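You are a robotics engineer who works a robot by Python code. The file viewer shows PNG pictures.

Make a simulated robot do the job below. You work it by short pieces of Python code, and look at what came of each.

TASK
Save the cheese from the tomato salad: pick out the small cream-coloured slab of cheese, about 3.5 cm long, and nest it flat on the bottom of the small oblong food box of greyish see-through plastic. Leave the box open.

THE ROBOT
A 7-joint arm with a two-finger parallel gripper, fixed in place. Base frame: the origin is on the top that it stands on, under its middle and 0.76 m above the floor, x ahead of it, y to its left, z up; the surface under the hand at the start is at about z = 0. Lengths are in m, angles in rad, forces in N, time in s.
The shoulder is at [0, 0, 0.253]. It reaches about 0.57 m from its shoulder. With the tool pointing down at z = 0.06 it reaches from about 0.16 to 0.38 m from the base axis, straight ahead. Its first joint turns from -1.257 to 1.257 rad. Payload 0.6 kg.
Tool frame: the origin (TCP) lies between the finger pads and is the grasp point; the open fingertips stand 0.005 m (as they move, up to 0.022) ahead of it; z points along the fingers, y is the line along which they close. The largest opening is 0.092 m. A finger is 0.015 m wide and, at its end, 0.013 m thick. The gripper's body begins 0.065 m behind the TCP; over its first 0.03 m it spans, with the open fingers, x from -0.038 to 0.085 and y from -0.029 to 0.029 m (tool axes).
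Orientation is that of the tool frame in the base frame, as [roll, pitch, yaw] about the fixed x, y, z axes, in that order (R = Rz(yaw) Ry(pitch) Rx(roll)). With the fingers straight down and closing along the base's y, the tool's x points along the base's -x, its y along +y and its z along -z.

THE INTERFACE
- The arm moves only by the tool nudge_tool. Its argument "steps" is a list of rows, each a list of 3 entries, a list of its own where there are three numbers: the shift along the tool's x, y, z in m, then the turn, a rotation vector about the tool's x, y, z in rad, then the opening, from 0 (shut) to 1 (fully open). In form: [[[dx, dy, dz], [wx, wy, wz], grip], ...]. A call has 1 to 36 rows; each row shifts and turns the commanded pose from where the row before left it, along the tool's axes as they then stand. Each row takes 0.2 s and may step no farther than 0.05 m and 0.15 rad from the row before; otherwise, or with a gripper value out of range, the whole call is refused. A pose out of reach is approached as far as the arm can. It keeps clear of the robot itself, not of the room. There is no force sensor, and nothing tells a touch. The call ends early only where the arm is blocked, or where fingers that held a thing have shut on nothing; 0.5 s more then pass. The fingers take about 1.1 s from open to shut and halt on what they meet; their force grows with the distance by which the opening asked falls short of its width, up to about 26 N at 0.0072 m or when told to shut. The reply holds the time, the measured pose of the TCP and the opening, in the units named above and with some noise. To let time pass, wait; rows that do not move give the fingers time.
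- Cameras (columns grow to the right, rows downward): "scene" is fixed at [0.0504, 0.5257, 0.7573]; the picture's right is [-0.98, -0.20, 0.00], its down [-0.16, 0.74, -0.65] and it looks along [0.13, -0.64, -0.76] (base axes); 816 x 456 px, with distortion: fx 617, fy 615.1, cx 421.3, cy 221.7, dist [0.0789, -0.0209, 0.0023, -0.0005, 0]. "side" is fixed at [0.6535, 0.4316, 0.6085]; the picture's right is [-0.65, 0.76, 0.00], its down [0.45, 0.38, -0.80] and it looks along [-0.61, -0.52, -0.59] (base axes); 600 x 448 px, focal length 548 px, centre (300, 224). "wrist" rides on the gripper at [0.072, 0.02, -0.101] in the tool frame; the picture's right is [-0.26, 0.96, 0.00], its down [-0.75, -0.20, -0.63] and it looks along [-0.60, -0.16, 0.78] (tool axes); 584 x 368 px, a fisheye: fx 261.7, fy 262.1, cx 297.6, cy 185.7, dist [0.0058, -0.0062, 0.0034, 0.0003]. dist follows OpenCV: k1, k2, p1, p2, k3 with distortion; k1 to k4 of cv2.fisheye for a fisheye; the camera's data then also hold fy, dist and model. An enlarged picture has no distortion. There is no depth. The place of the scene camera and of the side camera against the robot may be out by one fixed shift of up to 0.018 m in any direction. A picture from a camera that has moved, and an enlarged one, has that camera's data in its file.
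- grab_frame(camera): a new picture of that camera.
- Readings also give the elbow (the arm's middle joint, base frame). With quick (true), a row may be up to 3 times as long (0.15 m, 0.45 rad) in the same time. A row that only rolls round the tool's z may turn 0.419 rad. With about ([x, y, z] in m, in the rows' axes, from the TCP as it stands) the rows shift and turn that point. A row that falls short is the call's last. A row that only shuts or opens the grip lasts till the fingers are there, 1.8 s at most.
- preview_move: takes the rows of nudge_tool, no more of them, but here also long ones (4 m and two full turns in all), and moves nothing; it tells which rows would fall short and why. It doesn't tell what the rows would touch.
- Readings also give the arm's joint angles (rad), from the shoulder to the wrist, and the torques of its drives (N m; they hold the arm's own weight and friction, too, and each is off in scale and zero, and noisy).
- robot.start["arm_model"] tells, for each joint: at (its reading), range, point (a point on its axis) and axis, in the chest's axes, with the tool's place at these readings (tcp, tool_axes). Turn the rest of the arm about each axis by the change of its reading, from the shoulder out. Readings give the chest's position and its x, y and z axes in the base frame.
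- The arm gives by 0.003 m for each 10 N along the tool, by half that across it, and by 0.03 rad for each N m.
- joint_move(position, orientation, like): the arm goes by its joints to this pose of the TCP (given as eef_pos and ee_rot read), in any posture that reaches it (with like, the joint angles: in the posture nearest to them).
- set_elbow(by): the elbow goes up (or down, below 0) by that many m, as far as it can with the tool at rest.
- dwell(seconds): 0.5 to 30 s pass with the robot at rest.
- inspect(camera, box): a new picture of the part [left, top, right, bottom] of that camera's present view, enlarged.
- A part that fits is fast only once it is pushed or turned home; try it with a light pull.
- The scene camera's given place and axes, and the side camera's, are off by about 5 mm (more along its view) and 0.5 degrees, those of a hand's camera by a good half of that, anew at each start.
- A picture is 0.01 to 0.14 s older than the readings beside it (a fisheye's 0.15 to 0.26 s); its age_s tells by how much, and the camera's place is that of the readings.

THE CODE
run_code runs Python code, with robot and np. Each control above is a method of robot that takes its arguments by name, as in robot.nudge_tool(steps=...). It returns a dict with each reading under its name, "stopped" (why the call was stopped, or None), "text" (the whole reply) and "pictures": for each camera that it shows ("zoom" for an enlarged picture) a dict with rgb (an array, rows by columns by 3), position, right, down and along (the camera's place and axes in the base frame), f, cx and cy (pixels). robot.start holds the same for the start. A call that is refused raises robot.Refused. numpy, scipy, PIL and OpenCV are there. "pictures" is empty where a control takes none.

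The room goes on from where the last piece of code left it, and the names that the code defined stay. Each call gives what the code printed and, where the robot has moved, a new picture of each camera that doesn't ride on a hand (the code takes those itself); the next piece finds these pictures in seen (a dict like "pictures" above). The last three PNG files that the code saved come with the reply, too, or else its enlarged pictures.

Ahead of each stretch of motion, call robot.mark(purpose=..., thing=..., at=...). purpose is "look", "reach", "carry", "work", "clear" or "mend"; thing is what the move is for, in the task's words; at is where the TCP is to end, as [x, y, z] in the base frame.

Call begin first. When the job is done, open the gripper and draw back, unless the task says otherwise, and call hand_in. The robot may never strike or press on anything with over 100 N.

Request:
begin()

```text
The code runs in /workdir/runs/start0.
clock: 0.0
eef_pos: [0.2502, -0.0196, 0.278]
ee_rot: [-3.141, 0.0, 3.141]
width: 0.0921
joint angles: [0.079, 0.204, 0.0, 1.342, -0.002, 1.595, -0.075]
joint torques: [0.08, -3.78, 0.2, -2.04, -0.03, -0.01, 0.01]
elbow: [0.0621, -0.0059, 0.4345]
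chest position: [-0.0007, -0.0008, 0.2531]
chest axes: [[1.0, -0.0004, 0.0], [0.0004, 1.0, 0.0], [0.0, 0.0, 1.0]]
at 0 s; pictures: scene, side
```

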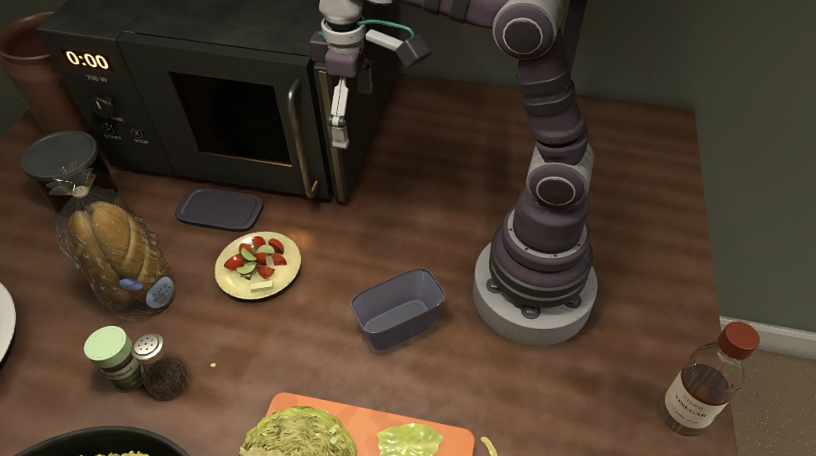

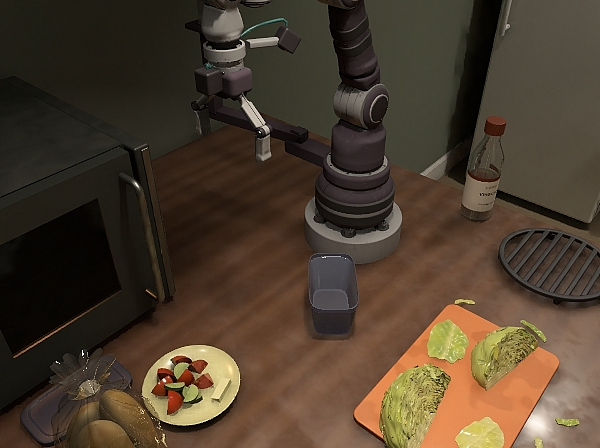

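```python
from PIL import Image
print({k:v for k,v in robot.start.items() if k not in('pictures',)})
def save(p,n): Image.fromarray(np.asarray(p['rgb']).astype(np.uint8)).save(n)
def info(p): print({k:v for k,v in p.items() if k!='rgb'}, p['rgb'].shape)
for c,p in robot.start['pictures'].items(): info(p)
z1=robot.inspect(camera='scene',box=[200,215,320,315])['pictures']['zoom']; info(z1); save(z1,'z1.png')
z2=robot.inspect(camera='side',box=[135,335,250,435])['pictures']['zoom']; info(z2); save(z2,'z2.png')
w0=robot.grab_frame(camera='wrist')['pictures']['wrist']; info(w0); save(w0,'w0.png')
```

```text
{'stopped': None, 'text': 'clock: 0.0\neef_pos: [0.2502, -0.0196, 0.278]\nee_rot: [-3.141, 0.0, 3.141]\nwidth: 0.0921\njoint angles: [0.079, 0.204, 0.0, 1.342, -0.002, 1.595, -0.075]\njoint torques: [0.08, -3.78, 0.2, -2.04, -0.03, -0.01, 0.01]\nelbow: [0.0621, -0.0059, 0.4345]\nchest position: [-0.0007, -0.0008, 0.2531]\nchest axes: [[1.0, -0.0004, 0.0], [0.0004, 1.0, 0.0], [0.0, 0.0, 1.0]]', 'clock': 0.0, 'eef_pos': [0.2502, -0.0196, 0.278], 'ee_rot': [-3.141, 0.0, 3.141], 'width': 0.0921, 'joint angles': [0.079, 0.204, 0.0, 1.342, -0.002, 1.595, -0.075], 'joint torques': [0.08, -3.78, 0.2, -2.04, -0.03, -0.01, 0.01], 'elbow': [0.0621, -0.0059, 0.4345], 'chest position': [-0.0007, -0.0008, 0.2531], 'chest axes': [[1.0, -0.0004, 0.0], [0.0004, 1.0, 0.0], [0.0, 0.0, 1.0]], 'arm_model': {'at': [0.07784, 0.20473, 0.00035, 1.34216, -0.00244, 1.59453, -0.07487], 'range': [[-1.20428, 1.20428], [-1.46608, 2.05949], [-2.56563, 2.56563], [0.03491, 2.56563], [-1.46608, 1.46608], [-2.00713, 2.00713], [-3.00197, 3.00197]], 'point': [[0.0, 0.0, -0.103], [0.0, 0.0, 0.0], [0.0116, -0.0009, 0.0558], [0.0606, -0.0047, 0.1815], [0.2025, -0.0158, 0.2075], [0.2494, -0.0193, 0.2086], [0.2494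, -0.0193, 0.1506]], 'axis': [[0.0, 0.0, -1.0], [0.0778, 0.997, 0.0], [0.2027, -0.0158, 0.9791], [0.0775, 0.997, 0.0001], [0.0238, -0.0018, -0.9997], [0.075, 0.9972, 0.0], [0.0001, 0.0, -1.0]], 'slides': [False, False, False, False, False, False, False], 'tcp': [0.2495, -0.0193, 0.0246], 'tool_axes': [[-1.0, 0.0003, -0.0001], [0.0003, 1.0, 0.0], [0.0001, 0.0, -1.0]]}}
{'position': array([0.0504, 0.5257, 0.7573]), 'right': array([-0.9788, -0.205 ,  0.    ]), 'down': array([-0.1553,  0.7415, -0.6527]), 'along': array([ 0.1338, -0.6389, -0.7576]), 'f': 617.0, 'cx': 421.3, 'cy': 221.7, 'fy': 615.1, 'dist': array([ 0.0789, -0.0209,  0.0023, -0.0005,  0.    ]), 'model': 'radial', 'age_s': 0.038} (456, 816, 3)
{'position': array([0.1775, 0.0007, 0.3802]), 'right': array([2.613e-01, 9.652e-01, 9.000e-04]), 'down': array([ 0.753 , -0.2045,  0.6253]), 'along': array([ 0.6038, -0.1628, -0.7803]), 'f': 261.7, 'cx': 297.6, 'cy': 185.7, 'fy': 262.1, 'dist': array([ 0.0058, -0.0062,  0.0034,  0.0003]), 'model': 'fisheye', 'age_s': 0.252} (368, 584, 3)
{'position': array([0.6535, 0.4316, 0.6085]), 'right': array([-0.6475,  0.7621,  0.    ]), 'down': array([ 0.4523,  0.3843, -0.8048]), 'along': array([-0.6133, -0.5211, -0.5935]), 'f': 548.5, 'cx': 300.0, 'cy': 224.0, 'age_s': 0.056} (448, 600, 3)
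{'position': array([0.0504, 0.5257, 0.7573]), 'right': array([-0.9788, -0.205 ,  0.    ]), 'down': array([-0.1553,  0.7415, -0.6527]), 'along': array([ 0.1338, -0.6389, -0.7576]), 'f': 2795.0, 'cx': 1132.5, 'cy': 30.8, 'age_s': 0.038} (453, 816, 3)
{'position': array([0.6535, 0.4316, 0.6085]), 'right': array([-0.6475,  0.7621,  0.    ]), 'down': array([ 0.4523,  0.3843, -0.8048]), 'along': array([-0.6133, -0.5211, -0.5935]), 'f': 2457.4, 'cx': 781.6, 'cy': -497.3, 'age_s': 0.056} (448, 600, 3)
{'position': array([0.1775, 0.0007, 0.3802]), 'right': array([2.613e-01, 9.652e-01, 9.000e-04]), 'down': array([ 0.753 , -0.2045,  0.6253]), 'along': array([ 0.6038, -0.1628, -0.7803]), 'f': 261.7, 'cx': 297.6, 'cy': 185.7, 'fy': 262.1, 'dist': array([ 0.0058, -0.0062,  0.0034,  0.0003]), 'model': 'fisheye', 'age_s': 0.252} (368, 584, 3)
at 0 s; pictures: z1.png, z2.png, w0.png
```

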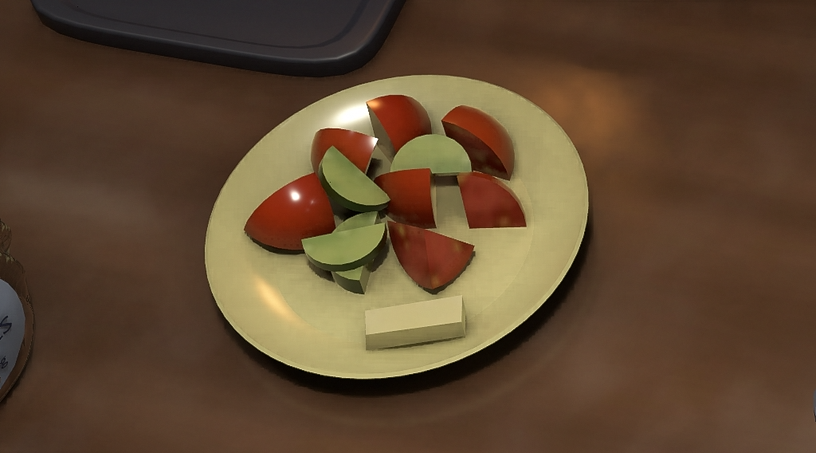

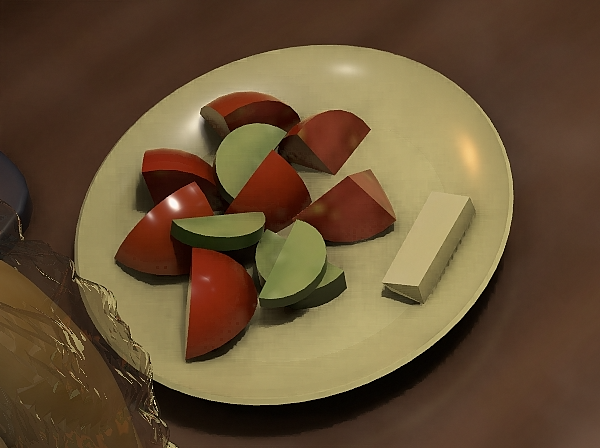

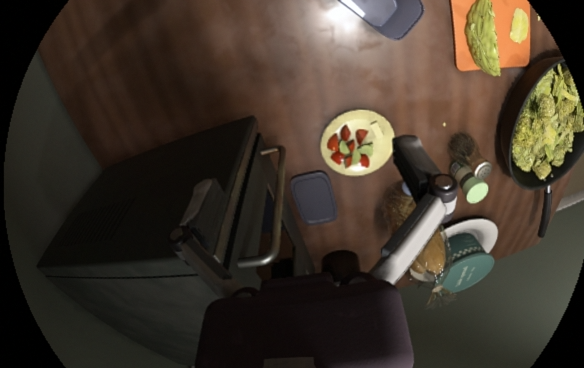

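```python
z1=robot.inspect(camera='scene',box=[235,266,289,302])['pictures']['zoom']; info(z1); save(z1,'z1.png')
z2=robot.inspect(camera='side',box=[195,365,245,410])['pictures']['zoom']; info(z2); save(z2,'z2.png')
z3=robot.inspect(camera='wrist',box=[330,100,410,170])['pictures']['zoom']; info(z3); save(z3,'z3.png')
```

```text
{'position': array([0.0504, 0.5257, 0.7573]), 'right': array([-0.9788, -0.205 ,  0.    ]), 'down': array([-0.1553,  0.7415, -0.6527]), 'along': array([ 0.1338, -0.6389, -0.7576]), 'f': 7753.3, 'cx': 2395.6, 'cy': -553.0, 'age_s': 0.038} (453, 816, 3)
{'position': array([0.6535, 0.4316, 0.6085]), 'right': array([-0.6475,  0.7621,  0.    ]), 'down': array([ 0.4523,  0.3843, -0.8048]), 'along': array([-0.6133, -0.5211, -0.5935]), 'f': 5460.8, 'cx': 1096.4, 'cy': -1403.7, 'age_s': 0.056} (448, 600, 3)
{'position': array([0.1775, 0.0007, 0.3802]), 'right': array([2.613e-01, 9.652e-01, 9.000e-04]), 'down': array([ 0.753 , -0.2045,  0.6253]), 'along': array([ 0.6038, -0.1628, -0.7803]), 'f': 1661.6, 'cx': -207.2, 'cy': 642.8, 'age_s': 0.252} (584, 584, 3)
at 0 s; pictures: z1.png, z2.png, z3.png
```

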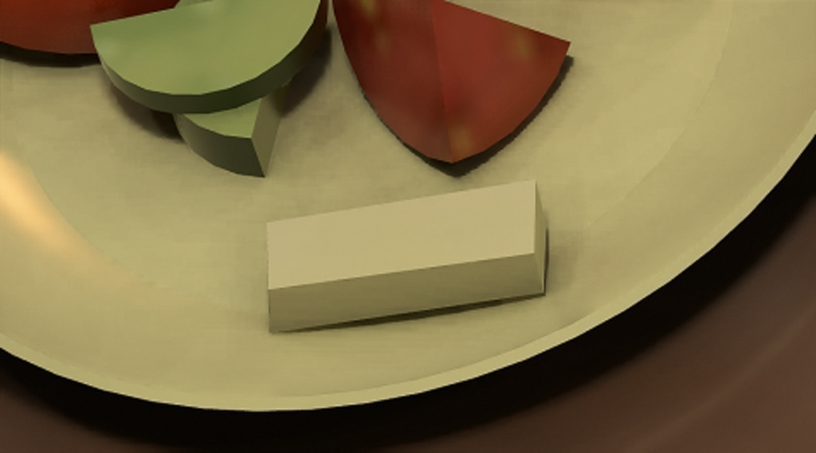

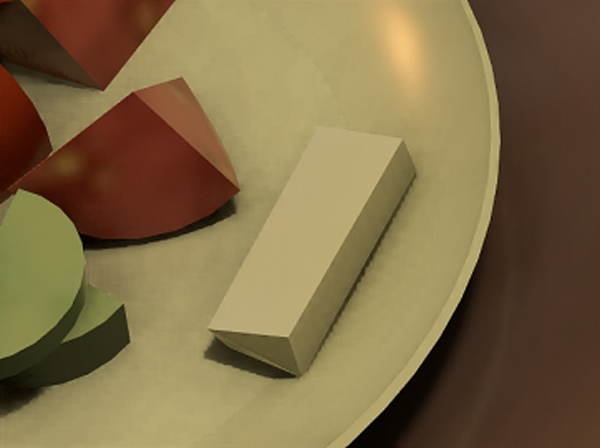

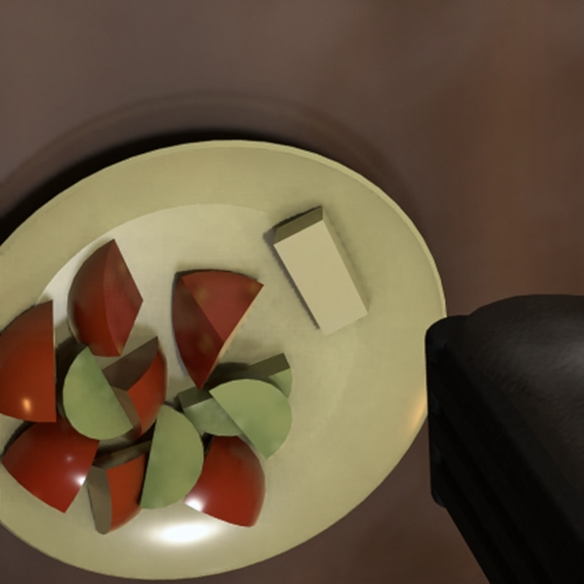

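```python
import cv2
from scipy.spatial.transform import Rotation as Rot
np.set_printoptions(precision=4,suppress=True)
def ray(p,uv):
    u,v=uv
    if 'dist' in p:
        K=np.array([[p['f'],0,p['cx']],[0,p['fy'],p['cy']],[0,0,1.]])
        pt=np.array([[[u,v]]],float)
        x,y=(cv2.fisheye.undistortPoints(pt,K,np.array(p['dist'])) if p['model']=='fisheye' else cv2.undistortPoints(pt,K,np.array(p['dist'])))[0,0]
    else: x,y=(u-p['cx'])/p['f'],(v-p['cy'])/p['f']
    d=x*np.array(p['right'])+y*np.array(p['down'])+np.array(p['along'])
    return np.array(p['position']),d/np.linalg.norm(d)
def tri(*rs):
    A=np.zeros((3,3));b=np.zeros(3)
    for o,d in rs:
        M=np.eye(3)-np.outer(d,d);A+=M;b+=M@o
    X=np.linalg.solve(A,b)
    return X,[round(float(np.linalg.norm(np.cross(X-o,d))),4) for o,d in rs]
def onz(p,uv,z):
    o,d=ray(p,uv);return o+d*(z-o[2])/d[2]
def proj(p,X):
    q=np.array(X)-p['position'];q=np.array([q@p['right'],q@p['down'],q@p['along']])
    if 'dist' in p:
        K=np.array([[p['f'],0,p['cx']],[0,p['fy'],p['cy']],[0,0,1.]])
        fn=cv2.fisheye.projectPoints if p['model']=='fisheye' else cv2.projectPoints
        return fn(q.reshape(1,1,3),np.zeros(3),np.zeros(3),K,np.array(p['dist']))[0][0,0]
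    return np.array([p['cx']+p['f']*q[0]/q[2],p['cy']+p['f']*q[1]/q[2]])
cs,cd,cw=z1,z2,z3
obs={'A':[(535,180),(318,127),(273,243)],'B':[(534,253),(402,138),(323,220)],'C':[(269,289),(289,336),(369,314)],'D':[(267,222),(209,329),(325,335)],
'Bb':[(543,293),(416,174),(322,206)],'Cb':[(271,332),(300,376),None],'tomtip':[(453,162),(240,190),(264,285)],'cuc':[(252,138),(124,305),(289,366)]}
for k,o in obs.items():
    r=[ray(p,u) for p,u in zip((cs,cd,cw),o) if u]
    print(k,tri(*r[:2]),tri(*r))
b1=robot.inspect(camera='scene',box=[340,260,460,360])['pictures']['zoom'];  save(b1,'z1.png')
b2=robot.inspect(camera='side',box=[285,245,380,345])['pictures']['zoom'];  save(b2,'z2.png')
b3=robot.inspect(camera='wrist',box=[320,0,440,60])['pictures']['zoom']; save(b3,'z3.png')
```

```text
A (array([0.3697, 0.0564, 0.0186]), [0.0007, 0.0007]) (array([0.3693, 0.061 , 0.0234]), [0.002, 0.0034, 0.0032])
B (array([0.3651, 0.0678, 0.0211]), [0.0007, 0.0007]) (array([0.3648, 0.0722, 0.0261]), [0.0021, 0.0033, 0.0029])
C (array([0.3943, 0.0772, 0.0183]), [0.0006, 0.0006]) (array([0.3937, 0.0816, 0.0232]), [0.002, 0.0033, 0.0031])
D (array([0.3991, 0.0671, 0.016 ]), [0.0004, 0.0004]) (array([0.3985, 0.0715, 0.0207]), [0.0019, 0.0033, 0.0033])
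Bb (array([0.3647, 0.0691, 0.0148]), [0.0005, 0.0005]) (array([0.3645, 0.0735, 0.0198]), [0.0022, 0.0031, 0.0029])
Cb (array([0.3947, 0.0789, 0.012 ]), [0.0006, 0.0006]) (array([0.3947, 0.0789, 0.012 ]), [0.0006, 0.0006])
tomtip (array([0.3816, 0.0537, 0.015 ]), [0.0006, 0.0006]) (array([0.3812, 0.0585, 0.0202]), [0.0022, 0.0035, 0.0032])
cuc (array([0.4045, 0.0573, 0.0179]), [0.0005, 0.0005]) (array([0.4038, 0.062 , 0.0226]), [0.002, 0.0035, 0.0035])
at 0 s; pictures: z1.png, z2.png, z3.png
```

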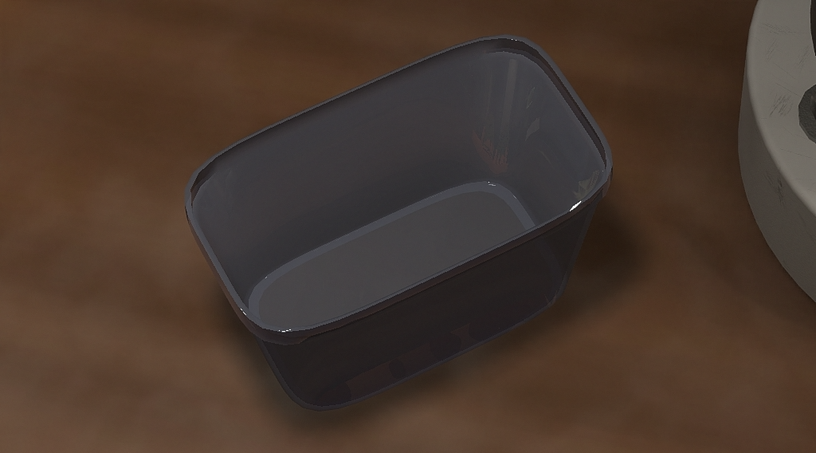

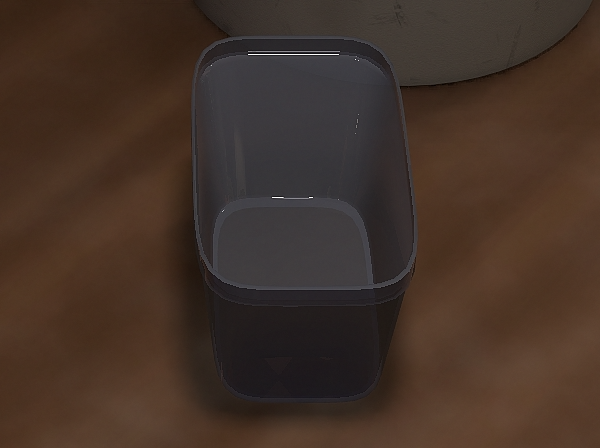

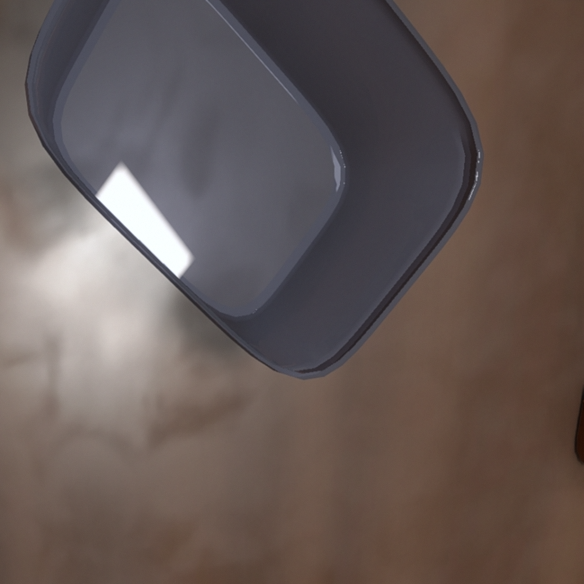

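```python
g1=robot.inspect(camera='scene',box=[290,20,440,160])['pictures']['zoom'];  save(g1,'z1.png')
g2=robot.inspect(camera='side',box=[170,40,310,170])['pictures']['zoom'];  save(g2,'z2.png')
g3=robot.inspect(camera='wrist',box=[150,110,470,330])['pictures']['zoom']; save(g3,'z3.png')
for g in (g1,g2,g3): print(proj(g,robot.start['eef_pos']))
```

```text
[362.5376 320.5694]
[276.3739 383.8978]
[259.4211 206.5076]
at 0 s; pictures: z1.png, z2.png, z3.png
```

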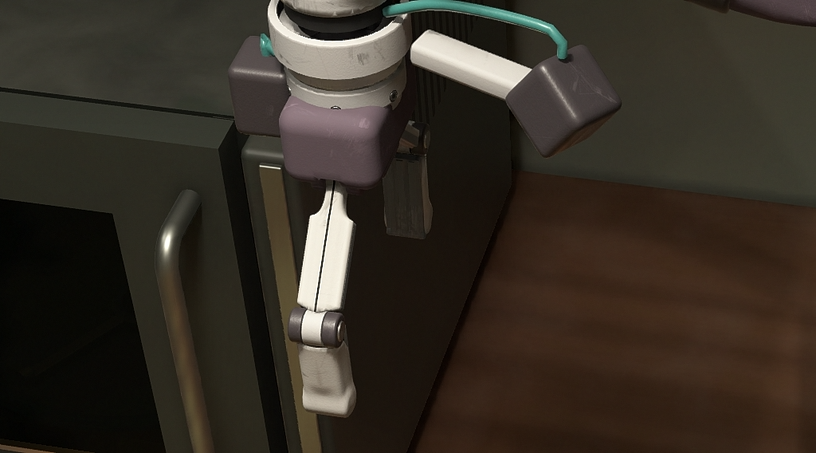

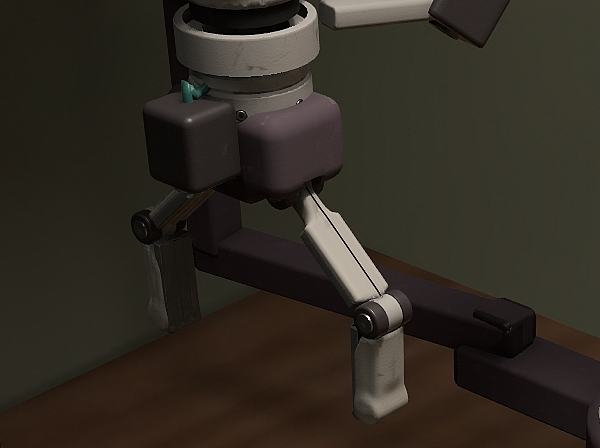

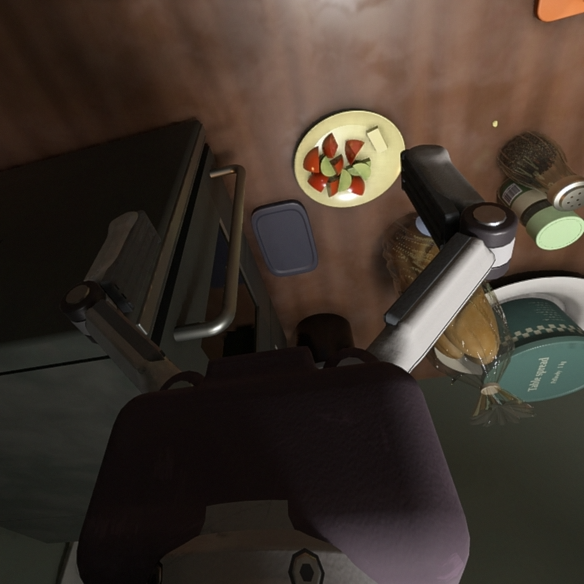

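```python
print('-y tip +x',tri(ray(g1,(386,235)),ray(g2,(170,333))))
print('-y tip -x',tri(ray(g1,(425,238)),ray(g2,(199,318))))
print('+y outer +x',tri(ray(g1,(304,409)),ray(g2,(375,421))))
print('+y outer -x',tri(ray(g1,(350,415)),ray(g2,(408,403))))
print('+y knuckle mid',tri(ray(g1,(317,326)),ray(g2,(383,314))))
h1=robot.inspect(camera='scene',box=[315,95,375,155])['pictures']['zoom'];  save(h1,'z1.png')
h2=robot.inspect(camera='side',box=[235,115,290,165])['pictures']['zoom'];  save(h2,'z2.png')
h3=robot.inspect(camera='wrist',box=[380,120,470,220])['pictures']['zoom']; save(h3,'z3.png')
```

```text
-y tip +x (array([ 0.2548, -0.0692,  0.2816]), [0.0021, 0.0021])
-y tip -x (array([ 0.2396, -0.0702,  0.2816]), [0.0019, 0.0019])
+y outer +x (array([0.255 , 0.0352, 0.284 ]), [0.0014, 0.0014])
+y outer -x (array([0.2384, 0.035 , 0.2839]), [0.0012, 0.0012])
+y knuckle mid (array([0.247 , 0.0331, 0.3207]), [0.0011, 0.0011])
at 0 s; pictures: z1.png, z2.png, z3.png
```

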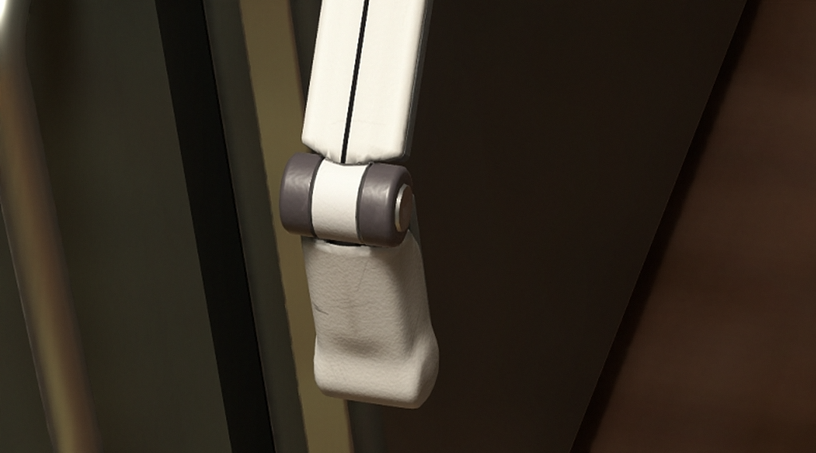

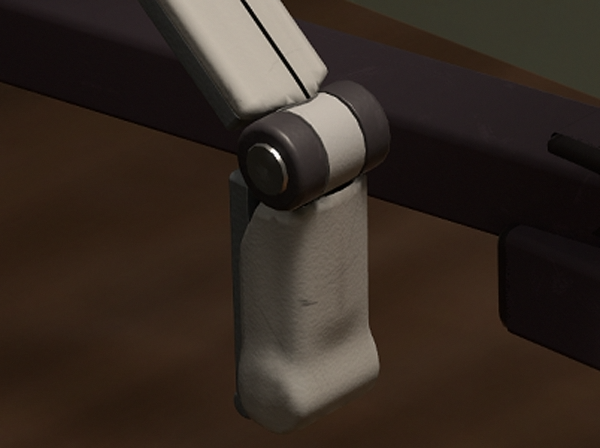

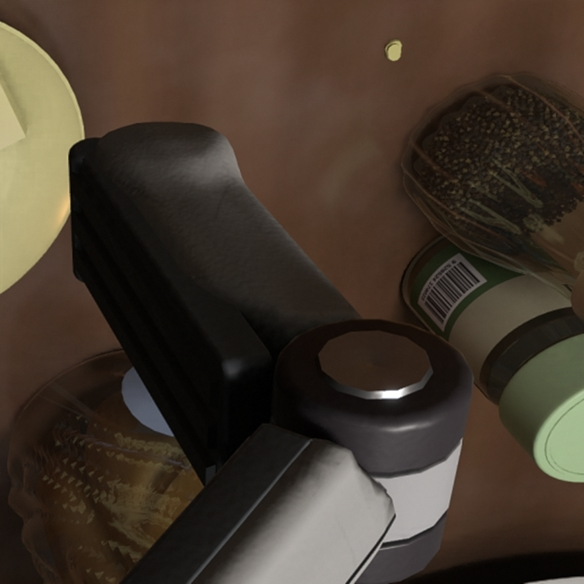

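```python
from scipy.optimize import least_squares
r1=[(188,200),(192,183),(210,160),(240,139),(300,113),(400,72),(470,43),(500,37),(525,42),(548,63),(580,105),(605,146),(611,168),(607,187),(585,208),(550,225),(450,269),(350,312),(310,328),(280,333),(255,325),(232,299),(205,250),(192,222)]
r2=[(194,100),(196,68),(210,47),(235,38),(290,37),(345,38),(372,47),(392,72),(402,110),(410,180),(416,235),(413,262),(398,281),(370,288),(310,290),(250,289),(222,281),(203,258),(196,225),(194,160)]
r3=[(45,5),(30,60),(28,95),(45,145),(100,212),(180,292),(260,362),(300,376),(330,370),(370,330),(440,250),(472,200),(479,160),(468,115),(430,55),(392,3)]
def sd(P,cx,cy,th,a,b,r):
    q=(P[:2]-[cx,cy])@np.array([[np.cos(th),-np.sin(th)],[np.sin(th),np.cos(th)]])
    d=np.abs(q)-[a-r,b-r]
    return np.linalg.norm(np.maximum(d,0))+min(max(d),0)-r
def sh(p,s): q=dict(p);q['position']=np.array(p['position'])+s;return q
for s,sets in [(np.zeros(3),2),(np.array([.002,.008,-.004]),3),(np.array([.002,.011,-.002]),3)]:
    f=lambda x:[sd(onz(p,u,x[6]),*x[:6]) for p,rr in [(sh(b1,s),r1),(sh(b2,s),r2),(b3,r3)][:sets] for u in rr]
    o=least_squares(f,[.19,.1,.7,.055,.035,.015,.06]);print(o.x,np.std(o.fun))
def Rtool(ang,lean=0,leandir=None):
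    # ang: heading of tool y in the base; lean: fingers point outward along leandir
    y=np.array([np.cos(ang),np.sin(ang),0]);z=np.array([0,0,-1.]);R=np.c_[np.cross(y,z),y,z]
    if lean:
        a=ang if leandir is None else leandir
        R=Rot.from_rotvec(lean*np.array([np.sin(a),-np.cos(a),0])).as_matrix()@R
    return R
def row(p0,R0,p1,R1,g): return [list(map(float,R0.T@(np.array(p1)-p0))),list(map(float,Rot.from_matrix(R0.T@R1).as_rotvec())),float(g)]
P0=np.array(robot.start['eef_pos']);R0=Rot.from_euler('xyz',robot.start['ee_rot']).as_matrix()
for ang in (0.34,0.34+np.pi):
  for lean in (0,0.05,0.1,0.2):
    R1=Rtool(ang,lean,0.34);tip=np.array([0.383,0.076,0.012]);p=tip-R1[:,2]*0.021
    pa=p-R1[:,2]*0.06
    print(round(ang,2),lean,robot.preview_move(steps=[row(P0,R0,pa,R1,.6),row(pa,R1,p,R1,.6)])['text'])
```

```text
[0.1733 0.0865 0.6997 0.0597 0.034  0.0196 0.0729] 0.001015406681843734
[0.1756 0.0932 0.6919 0.06   0.0343 0.0203 0.0677] 0.001492512611320979
[0.1751 0.0945 0.6888 0.0601 0.0345 0.0203 0.0678] 0.0021448183156072566
0.34 0 would fall short: row 1, 2 (row 1: the arm is stretched; short by 0.01 m and 0.052 rad; no clear posture reaches the last pose from here; it does with the tool turned by [0.087, -0.244, 0.0] rad about the base axes)
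0.34 0.05 every row is in reach
0.34 0.1 every row is in reach
0.34 0.2 every row is in reach
3.48 0 would fall short: row 1, 2 (row 1: the arm is stretched; short by 0.013 m and 0.105 rad; no clear posture reaches the last pose from here; it does with the tool turned by [0.087, -0.244, 0.0] rad about the base axes)
3.48 0.05 every row is in reach
3.48 0.1 every row is in reach
3.48 0.2 every row is in reach
at 0 s; pictures: scene, side
```

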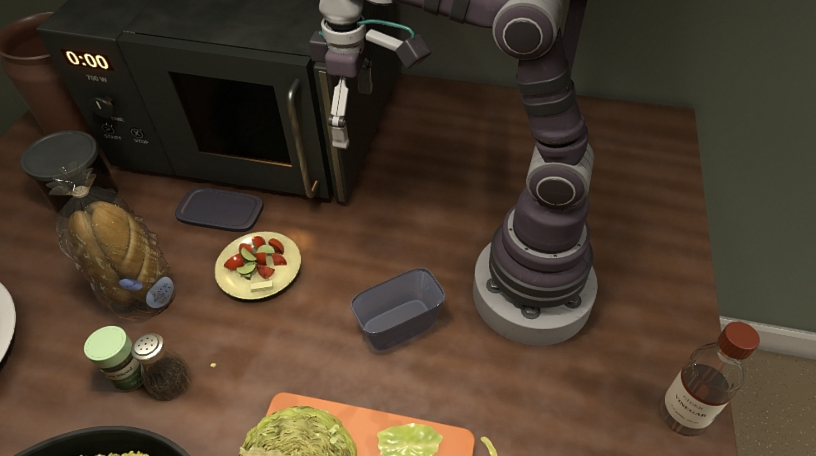

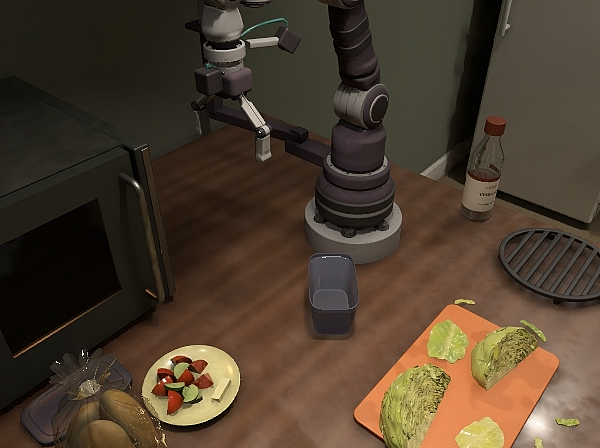

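```python
p1=robot.inspect(camera='scene',box=[200,215,320,315])['pictures']['zoom']
p2=robot.inspect(camera='side',box=[135,335,250,435])['pictures']['zoom']
e1=[(206,250),(215,208),(250,155),(300,112),(360,85),(430,75),(500,85),(555,120),(583,165),(588,210),(572,262),(530,316),(470,358),(400,377),(330,376),(270,355),(222,307)]
e2=[(76,250),(92,185),(140,122),(210,74),(280,49),(340,45),(410,59),(470,97),(505,150),(513,200),(498,262),(455,327),(390,373),(320,399),(250,404),(180,392)]
e3=[(0,245),(60,190),(140,153),(230,140),(310,153),(380,190),(425,245),(444,305),(420,410),(370,480),(290,541),(200,573),(120,579),(50,564),(0,535)]
e3in=[(40,300),(70,257),(120,222),(190,205),(250,208),(345,350),(320,410),(290,445)]
s=np.array([.002,.008,-.004])
f=lambda x:[np.linalg.norm(onz(p,u,x[3])[:2]-x[:2])-x[2] for p,rr in [(sh(p1,s),e1),(sh(p2,s),e2),(cw,e3)] for u in rr]
o=least_squares(f,[.39,.04,.06,.015]);print(o.x,np.std(o.fun));pl=o.x
f=lambda x:[np.linalg.norm(onz(p,u,x[3])[:2]-x[:2])-x[2] for p,rr in [(p1,e1),(p2,e2)] for u in rr]
o=least_squares(f,[.39,.04,.06,.015]);print(o.x,np.std(o.fun))
f=lambda x:[np.linalg.norm(onz(cw,u,pl[3])[:2]-x[:2])-x[2] for u in e3]
o=least_squares(f,[.39,.04,.06]);print(o.x,np.std(o.fun));c=o.x
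f=lambda x:[np.linalg.norm(onz(cw,u,x[1])[:2]-c[:2])-x[0] for u in e3in]
o=least_squares(f,[.04,.005]);print(o.x,np.std(o.fun))
S=robot.start['pictures']
print('mw corner top',tri(ray(S['scene'],(322,66)),ray(S['side'],(140,149))),'handle',tri(ray(S['scene'],(311,197)),ray(S['side'],(161,301))))
def Rg(ang,lean,roll): return Rtool(ang,lean)@Rot.from_rotvec([0,roll,0]).as_matrix()
for lean in (0,0.02,0.04,0.06):
  for roll in (0.1,0.18):
    R1=Rg(0.34,lean,roll);tip=np.array([0.383,0.076,0.009]);p=tip-R1[:,2]*0.021
    pa=p-R1[:,2]*0.07
    print(lean,roll,R1[:,2],robot.preview_move(steps=[row(P0,R0,pa,R1,.6),row(pa,R1,p,R1,.6)])['text'])
```

```text
[0.4027 0.041  0.0621 0.0161] 0.0010251064806671047
[0.4001 0.0327 0.0624 0.0193] 0.0007044735671904492
[0.4037 0.0408 0.0619] 0.0009197086059852862
[0.0417 0.0066] 0.0006956141553446639
mw corner top (array([ 0.3179, -0.118 ,  0.2752]), [0.0004, 0.0004]) handle (array([ 0.3525, -0.0824,  0.0562]), [0.0016, 0.0016])
0 0.1 [-0.0333  0.0941 -0.995 ] would fall short: row 1, 2 (row 1: the arm is stretched; short by 0.024 m and 0.122 rad; no clear posture reaches the last pose from here; it does with the tool turned by [0.087, -0.244, -0.035] rad about the base axes)
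0 0.18 [-0.0597  0.1688 -0.9838] would fall short: row 1, 2 (row 1: the arm is stretched; short by 0.035 m and 0.175 rad; no clear posture reaches the last pose from here; it does with the tool turned by [0.087, -0.244, -0.052] rad about the base axes)
0.02 0.1 [-0.0145  0.1008 -0.9948] would fall short: row 1, 2 (row 1: the arm is stretched; short by 0.013 m and 0.07 rad; no clear posture reaches the last pose from here; it does with the tool turned by [0.087, -0.244, -0.035] rad about the base axes)
0.02 0.18 [-0.0412  0.1753 -0.9836] would fall short: row 1, 2 (row 1: the arm is stretched; short by 0.024 m and 0.122 rad; no clear posture reaches the last pose from here; it does with the tool turned by [0.087, -0.244, -0.052] rad about the base axes)
0.04 0.1 [ 0.0042  0.1074 -0.9942] would fall short: row 2 (row 2: the arm is stretched; short by 0.035 m and 0.0 rad; no clear posture reaches the last pose from here; it does with the tool turned by [0.087, -0.244, -0.035] rad about the base axes)
0.04 0.18 [-0.0226  0.1819 -0.9831] would fall short: row 1, 2 (row 1: the arm is stretched; short by 0.014 m and 0.07 rad; no clear posture reaches the last pose from here; it does with the tool turned by [0.087, -0.244, -0.052] rad about the base axes)
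0.06 0.1 [ 0.023   0.114  -0.9932] every row is in reach
0.06 0.18 [-0.0041  0.1885 -0.9821] would fall short: row 2 (row 2: the arm is stretched; short by 0.035 m and 0.0 rad; no clear posture reaches the last pose from here; it does with the tool turned by [0.087, -0.244, -0.052] rad about the base axes)
at 0 s; pictures: scene, side, 026_zoom.png, 027_zoom.png
```

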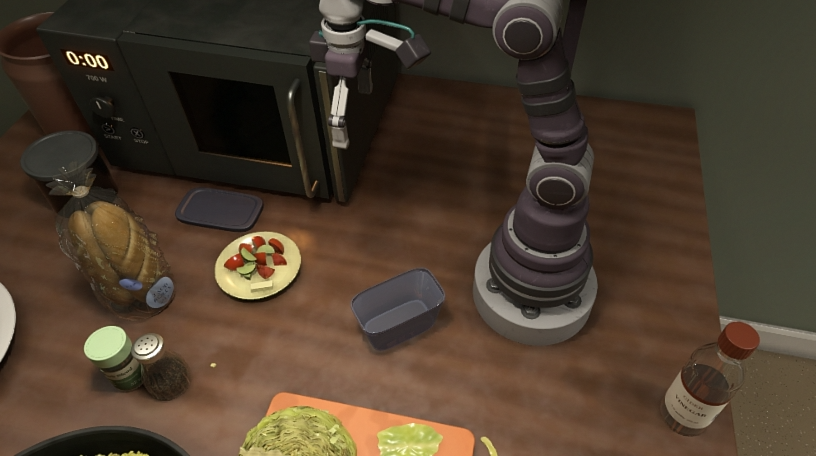

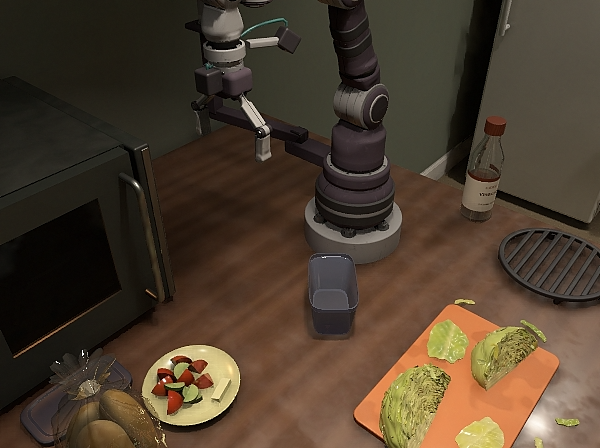

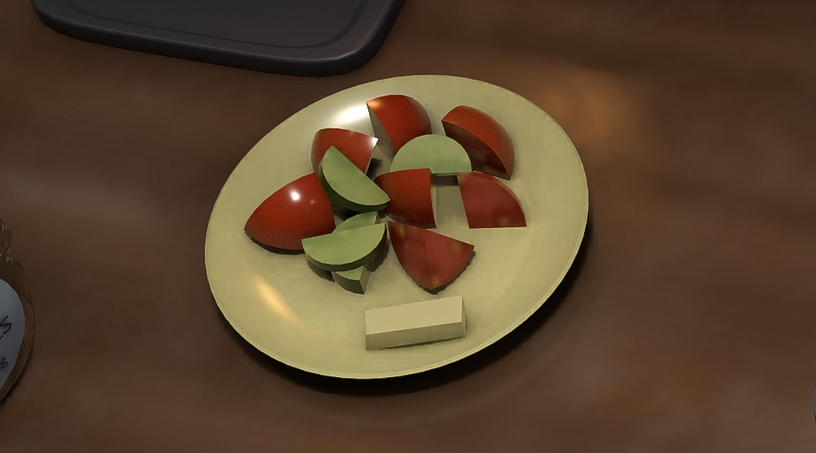

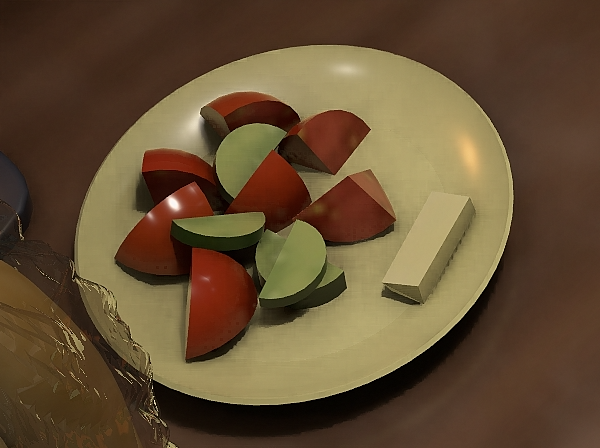

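```python
from scipy.spatial.transform import Slerp
cmd={'p':P0.copy(),'R':R0.copy(),'g':1.0}
def rows_for(poses):
    p,R=cmd['p'],cmd['R'];out=[]
    for q,Q,g in poses: out.append(row(p,R,q,Q,g));p,R=np.array(q),Q
    return out
def run(poses):
    r=robot.nudge_tool(steps=rows_for(poses))
    cmd.update(p=np.array(poses[-1][0]),R=poses[-1][1],g=poses[-1][2])
    Rm=Rot.from_euler('xyz',r['ee_rot']).as_matrix()
    print(r['text'],'\nstopped',r['stopped'],'err',np.array(r['eef_pos'])-cmd['p'],Rot.from_matrix(cmd['R'].T@Rm).as_rotvec())
    return r
def bez(P,t):
    P=[np.array(x,float) for x in P]
    while len(P)>1: P=[a*(1-t)+b*t for a,b in zip(P,P[1:])]
    return P[0]
def ease(t): return t*t*(3-2*t)
def path(ctrl,R1,g1,n):
    sl=Slerp([0,1],Rot.from_matrix([cmd['R'],R1]));out=[]
    for i in range(1,n+1):
        t=ease(i/n);out.append((bez([cmd['p']]+list(ctrl),t),sl(t).as_matrix(),cmd['g']+(g1-cmd['g'])*min(1,i/(0.75*n))))
    return out
R1=Rg(0.335,0.10,0.22)@Rot.from_rotvec([0,0,-np.pi/2]).as_matrix()
print(R1)
tip=np.array([0.3915,0.0785,0.010]);pg=tip-R1[:,2]*0.022;pa=pg-R1[:,2]*0.05
ps=path([pa-R1[:,2]*0.08+[-0.02,0.01,0],pa],R1,0.018/0.092,12)
t=robot.preview_move(steps=rows_for(ps+[(pg,R1,0.2)]))['text'];print(t,max(np.linalg.norm(r[0]) for r in rows_for(ps)))
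if 'every row' in t:
    robot.mark(purpose='reach',thing='slab of cheese',at=pa.tolist())
    ra=run(ps)
    robot.dwell if False else None
    import time;time.sleep(0.4)
    wa=robot.grab_frame(camera='wrist')['pictures']['wrist'];save(wa,'w0.png')
    u,v=proj(wa,[0.387,0.07,0.012]);print(u,v)
    za=robot.inspect(camera='wrist',box=[int(u-55),int(v-55),int(u+55),int(v+55)])['pictures']['zoom'];save(za,'z1.png');info(za)
```

```text
[[-0.9397 -0.3414  0.0203]
 [-0.3271  0.9145  0.2381]
 [-0.0998  0.2171 -0.971 ]]
would fall short: row 12, 13 (row 12: the arm is stretched; short by 0.005 m and 0.017 rad; no clear posture reaches the last pose from here; it does with the tool turned by [0.087, -0.244, -0.052] rad about the base axes) 0.03449712083827362
at 0 s; pictures: scene, side
```

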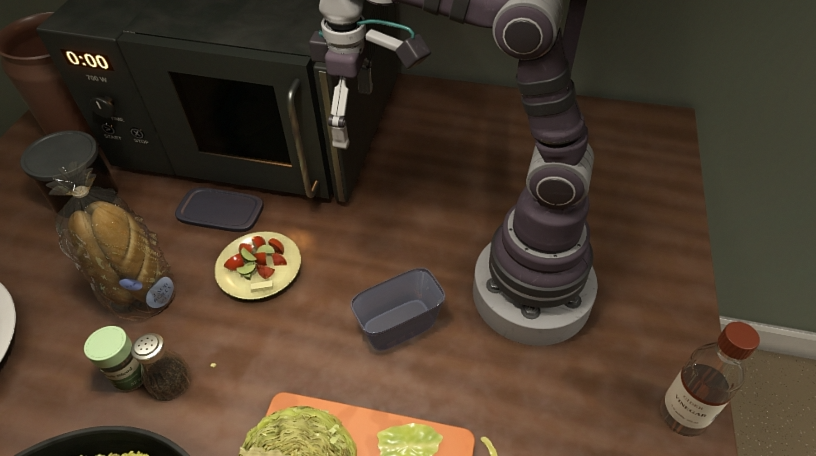

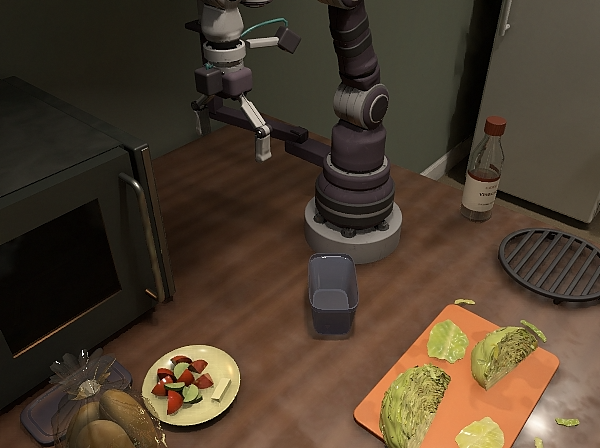

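```python
def RG(head,lean,roll): return Rg(head,lean,roll)@Rot.from_rotvec([0,0,-np.pi/2]).as_matrix()
for roll in (0.15,0.22):
  for lean in (0.10,0.115,0.13,0.145,0.16):
    R1=RG(0.335,lean,roll);pg=tip-R1[:,2]*0.022;pa=pg-R1[:,2]*0.05
    print(roll,lean,robot.preview_move(steps=rows_for([(pa,R1,.2),(pg,R1,0.2)]))['text'][:100])
```

```text
0.15 0.1 would fall short: row 2 (row 2: the arm is stretched; short by 0.03 m and 0.0 rad; no clear posture 
0.15 0.115 every row is in reach
0.15 0.13 every row is in reach
0.15 0.145 every row is in reach
0.15 0.16 every row is in reach
0.22 0.1 would fall short: row 1, 2 (row 1: the arm is stretched; short by 0.01 m and 0.017 rad; no clear pos
0.22 0.115 would fall short: row 1, 2 (row 1: the arm is stretched; short by 0.004 m and 0.0 rad; no clear post
0.22 0.13 would fall short: row 2 (row 2: the arm is stretched; short by 0.013 m and 0.0 rad; no clear posture
0.22 0.145 every row is in reach
0.22 0.16 every row is in reach
at 0 s; pictures: scene, side
```

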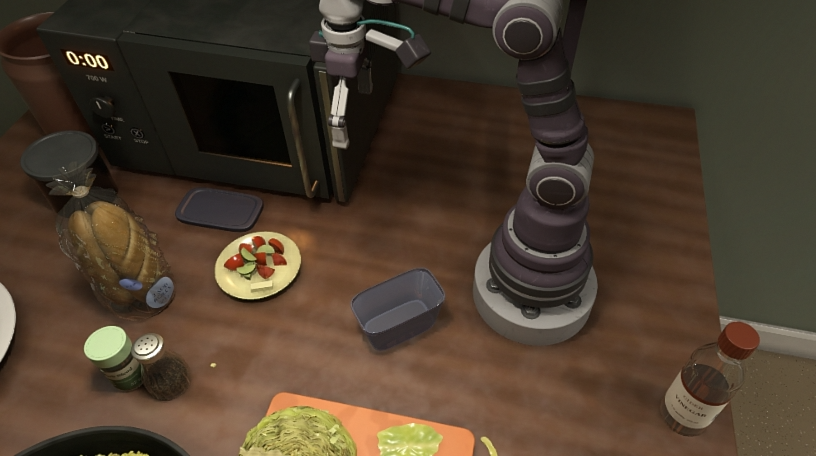

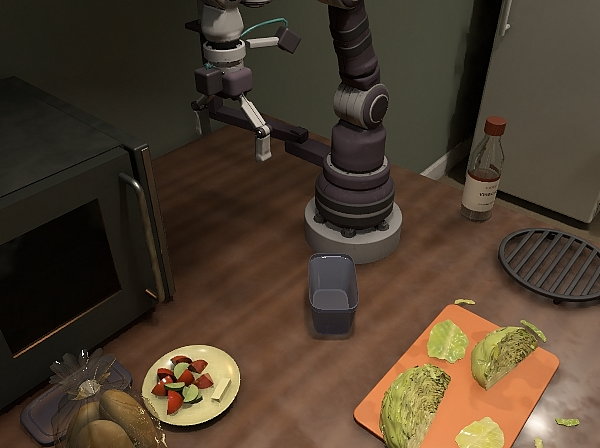

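```python
import time
R1=RG(0.335,0.15,0.21)
pg=tip-R1[:,2]*0.022;pa=pg-R1[:,2]*0.04
ps=path([pa-R1[:,2]*0.08+[-0.02,0.01,0],pa],R1,0.018/0.092,12)
t=robot.preview_move(steps=rows_for(ps+[(pg,R1,0.2)]))['text'];print(t,max(np.linalg.norm(r[0]) for r in rows_for(ps)))
if 'every row' in t:
    robot.mark(purpose='reach',thing='slab of cheese',at=pa.tolist())
    ra=run(ps)
    time.sleep(0.4)
    wa=robot.grab_frame(camera='wrist')['pictures']['wrist'];save(wa,'w0.png')
    u,v=proj(wa,[0.387,0.07,0.012]);print(u,v)
    za=robot.inspect(camera='wrist',box=[int(u-55),int(v-40),int(u+55),int(v+70)])['pictures']['zoom'];save(za,'z1.png');info(za)
```

```text
every row is in reach 0.03532946364826218
clock: 3.0
eef_pos: [0.3873, 0.0632, 0.0682]
ee_rot: [2.929, 0.15, -2.804]
width: 0.0175
joint angles: [0.03, 1.281, 0.204, 0.632, -0.127, 1.157, -0.213]
joint torques: [0.06, -6.77, 0.51, -1.97, -0.1, -0.13, 0.05]
elbow: [0.1898, -0.0028, 0.2859]
joints allow a turn about the tool's z of: [3.84, -3.142]
chest position: [-0.0007, -0.0008, 0.2531]
chest axes: [[1.0, 0.0, 0.0], [0.0, 1.0, 0.0], [0.0, 0.0, 1.0]] 
stopped None err [ 0.0001 -0.0001 -0.0018] [-0.003   0.0005 -0.0025]
285.95264841775554 118.70667589740168
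{'position': array([0.3053, 0.0329, 0.1604]), 'right': array([-0.0976,  0.9661,  0.2392]), 'down': array([ 0.7319, -0.0931,  0.6749]), 'along': array([ 0.6743,  0.2409, -0.698 ]), 'f': 1284.3, 'cx': 360.7, 'cy': 572.3, 'age_s': 0.258} (584, 584, 3)
at 3 s; pictures: scene, side, w0.png, z1.png
```

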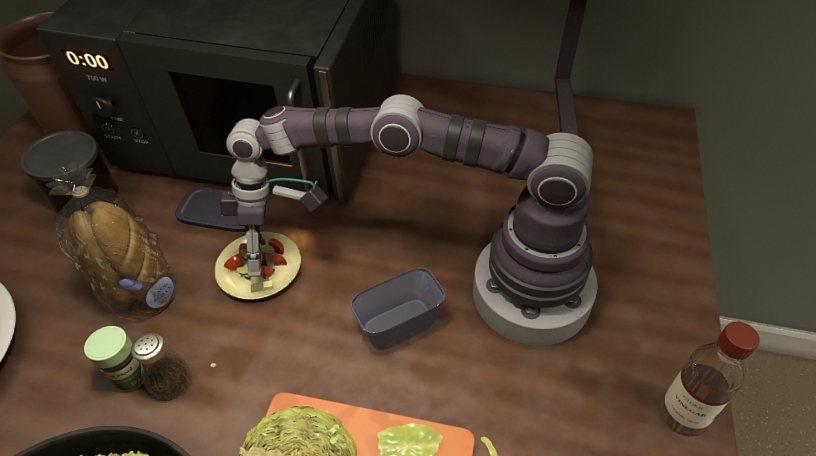

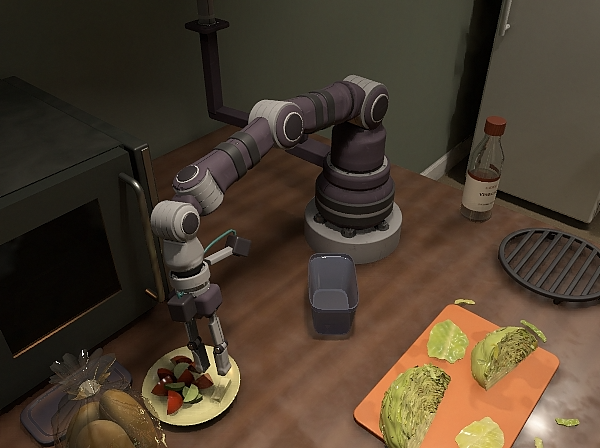

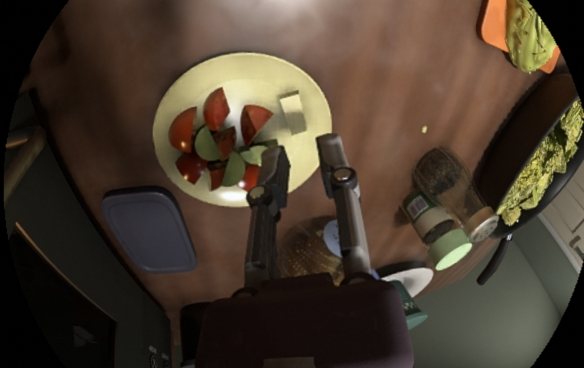

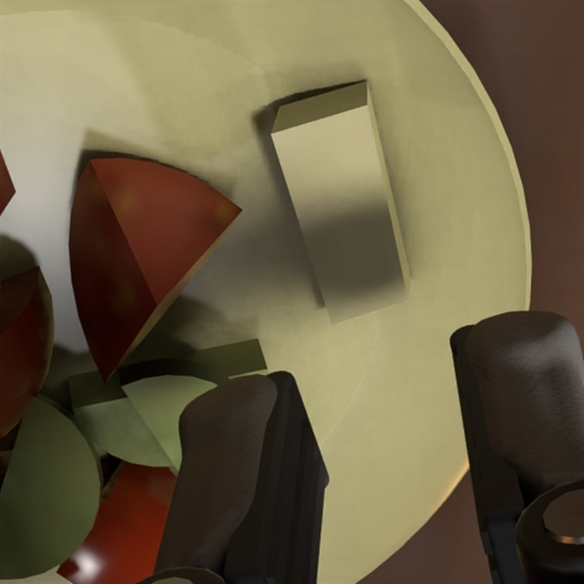

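```python
k1=robot.inspect(camera='scene',box=[225,255,290,300])['pictures']['zoom'];  save(k1,'z1.png')
rr=robot.inspect(camera='side',box=[178,350,243,408]);k2=rr['pictures']['zoom'];  save(k2,'z2.png');print(rr['text'])
k3=robot.inspect(camera='wrist',box=[250,120,350,200])['pictures']['zoom'];  save(k3,'z3.png');info(k3)
oa={'A':(272,134),'B':(368,106),'C':(404,301),'D':(332,322),'Bb':(367,81),'Cb':(411,283),'tomtip':(242,210),'cuc':(267,369)}
for k,u in oa.items():
    if obs[k][2]: print(k,'wrist pair',tri(ray(za,u),ray(cw,obs[k][2])))
    print('   with fixed',tri(ray(za,u),ray(sh(cs,s),obs[k][0]),ray(sh(cd,s),obs[k][1])))
```

```text
7.72 times; it has an f, cx and cy of its own
{'position': array([0.3053, 0.0329, 0.1604]), 'right': array([-0.0976,  0.9661,  0.2392]), 'down': array([ 0.7319, -0.0931,  0.6749]), 'along': array([ 0.6743,  0.2409, -0.698 ]), 'f': 1479.8, 'cx': 277.5, 'cy': 443.2, 'age_s': 0.258} (584, 584, 3)
A wrist pair (array([0.3692, 0.0639, 0.0213]), [0.0007, 0.0007])
   with fixed (array([0.3718, 0.0646, 0.0148]), [0.0001, 0.0006, 0.0007])
B wrist pair (array([0.3677, 0.076 , 0.0182]), [0.001, 0.001])
   with fixed (array([0.3672, 0.0757, 0.0171]), [0.0002, 0.0007, 0.0006])
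C wrist pair (array([ 0.4092,  0.0913, -0.0054]), [0.0009, 0.0009])
   with fixed (array([0.3963, 0.0848, 0.0138]), [0.0002, 0.0007, 0.0005])
D wrist pair (array([ 0.4145,  0.0809, -0.0088]), [0.0009, 0.0009])
   with fixed (array([0.4009, 0.0751, 0.0117]), [0.0005, 0.0004, 0.0006])
Bb wrist pair (array([0.3665, 0.0769, 0.0138]), [0.001, 0.001])
   with fixed (array([0.3668, 0.0771, 0.0108]), [0.0002, 0.0005, 0.0004])
   with fixed (array([0.3967, 0.0871, 0.0083]), [0.0001, 0.0006, 0.0006])
tomtip wrist pair (array([0.3746, 0.0593, 0.0293]), [0.001, 0.001])
   with fixed (array([0.3835, 0.0619, 0.0112]), [0.0002, 0.0006, 0.0007])
cuc wrist pair (array([ 0.425 ,  0.0719, -0.0134]), [0.0002, 0.0002])
   with fixed (array([0.4064, 0.0656, 0.014 ]), [0.0005, 0.0003, 0.0007])
at 3 s; pictures: z1.png, z2.png, z3.png
```

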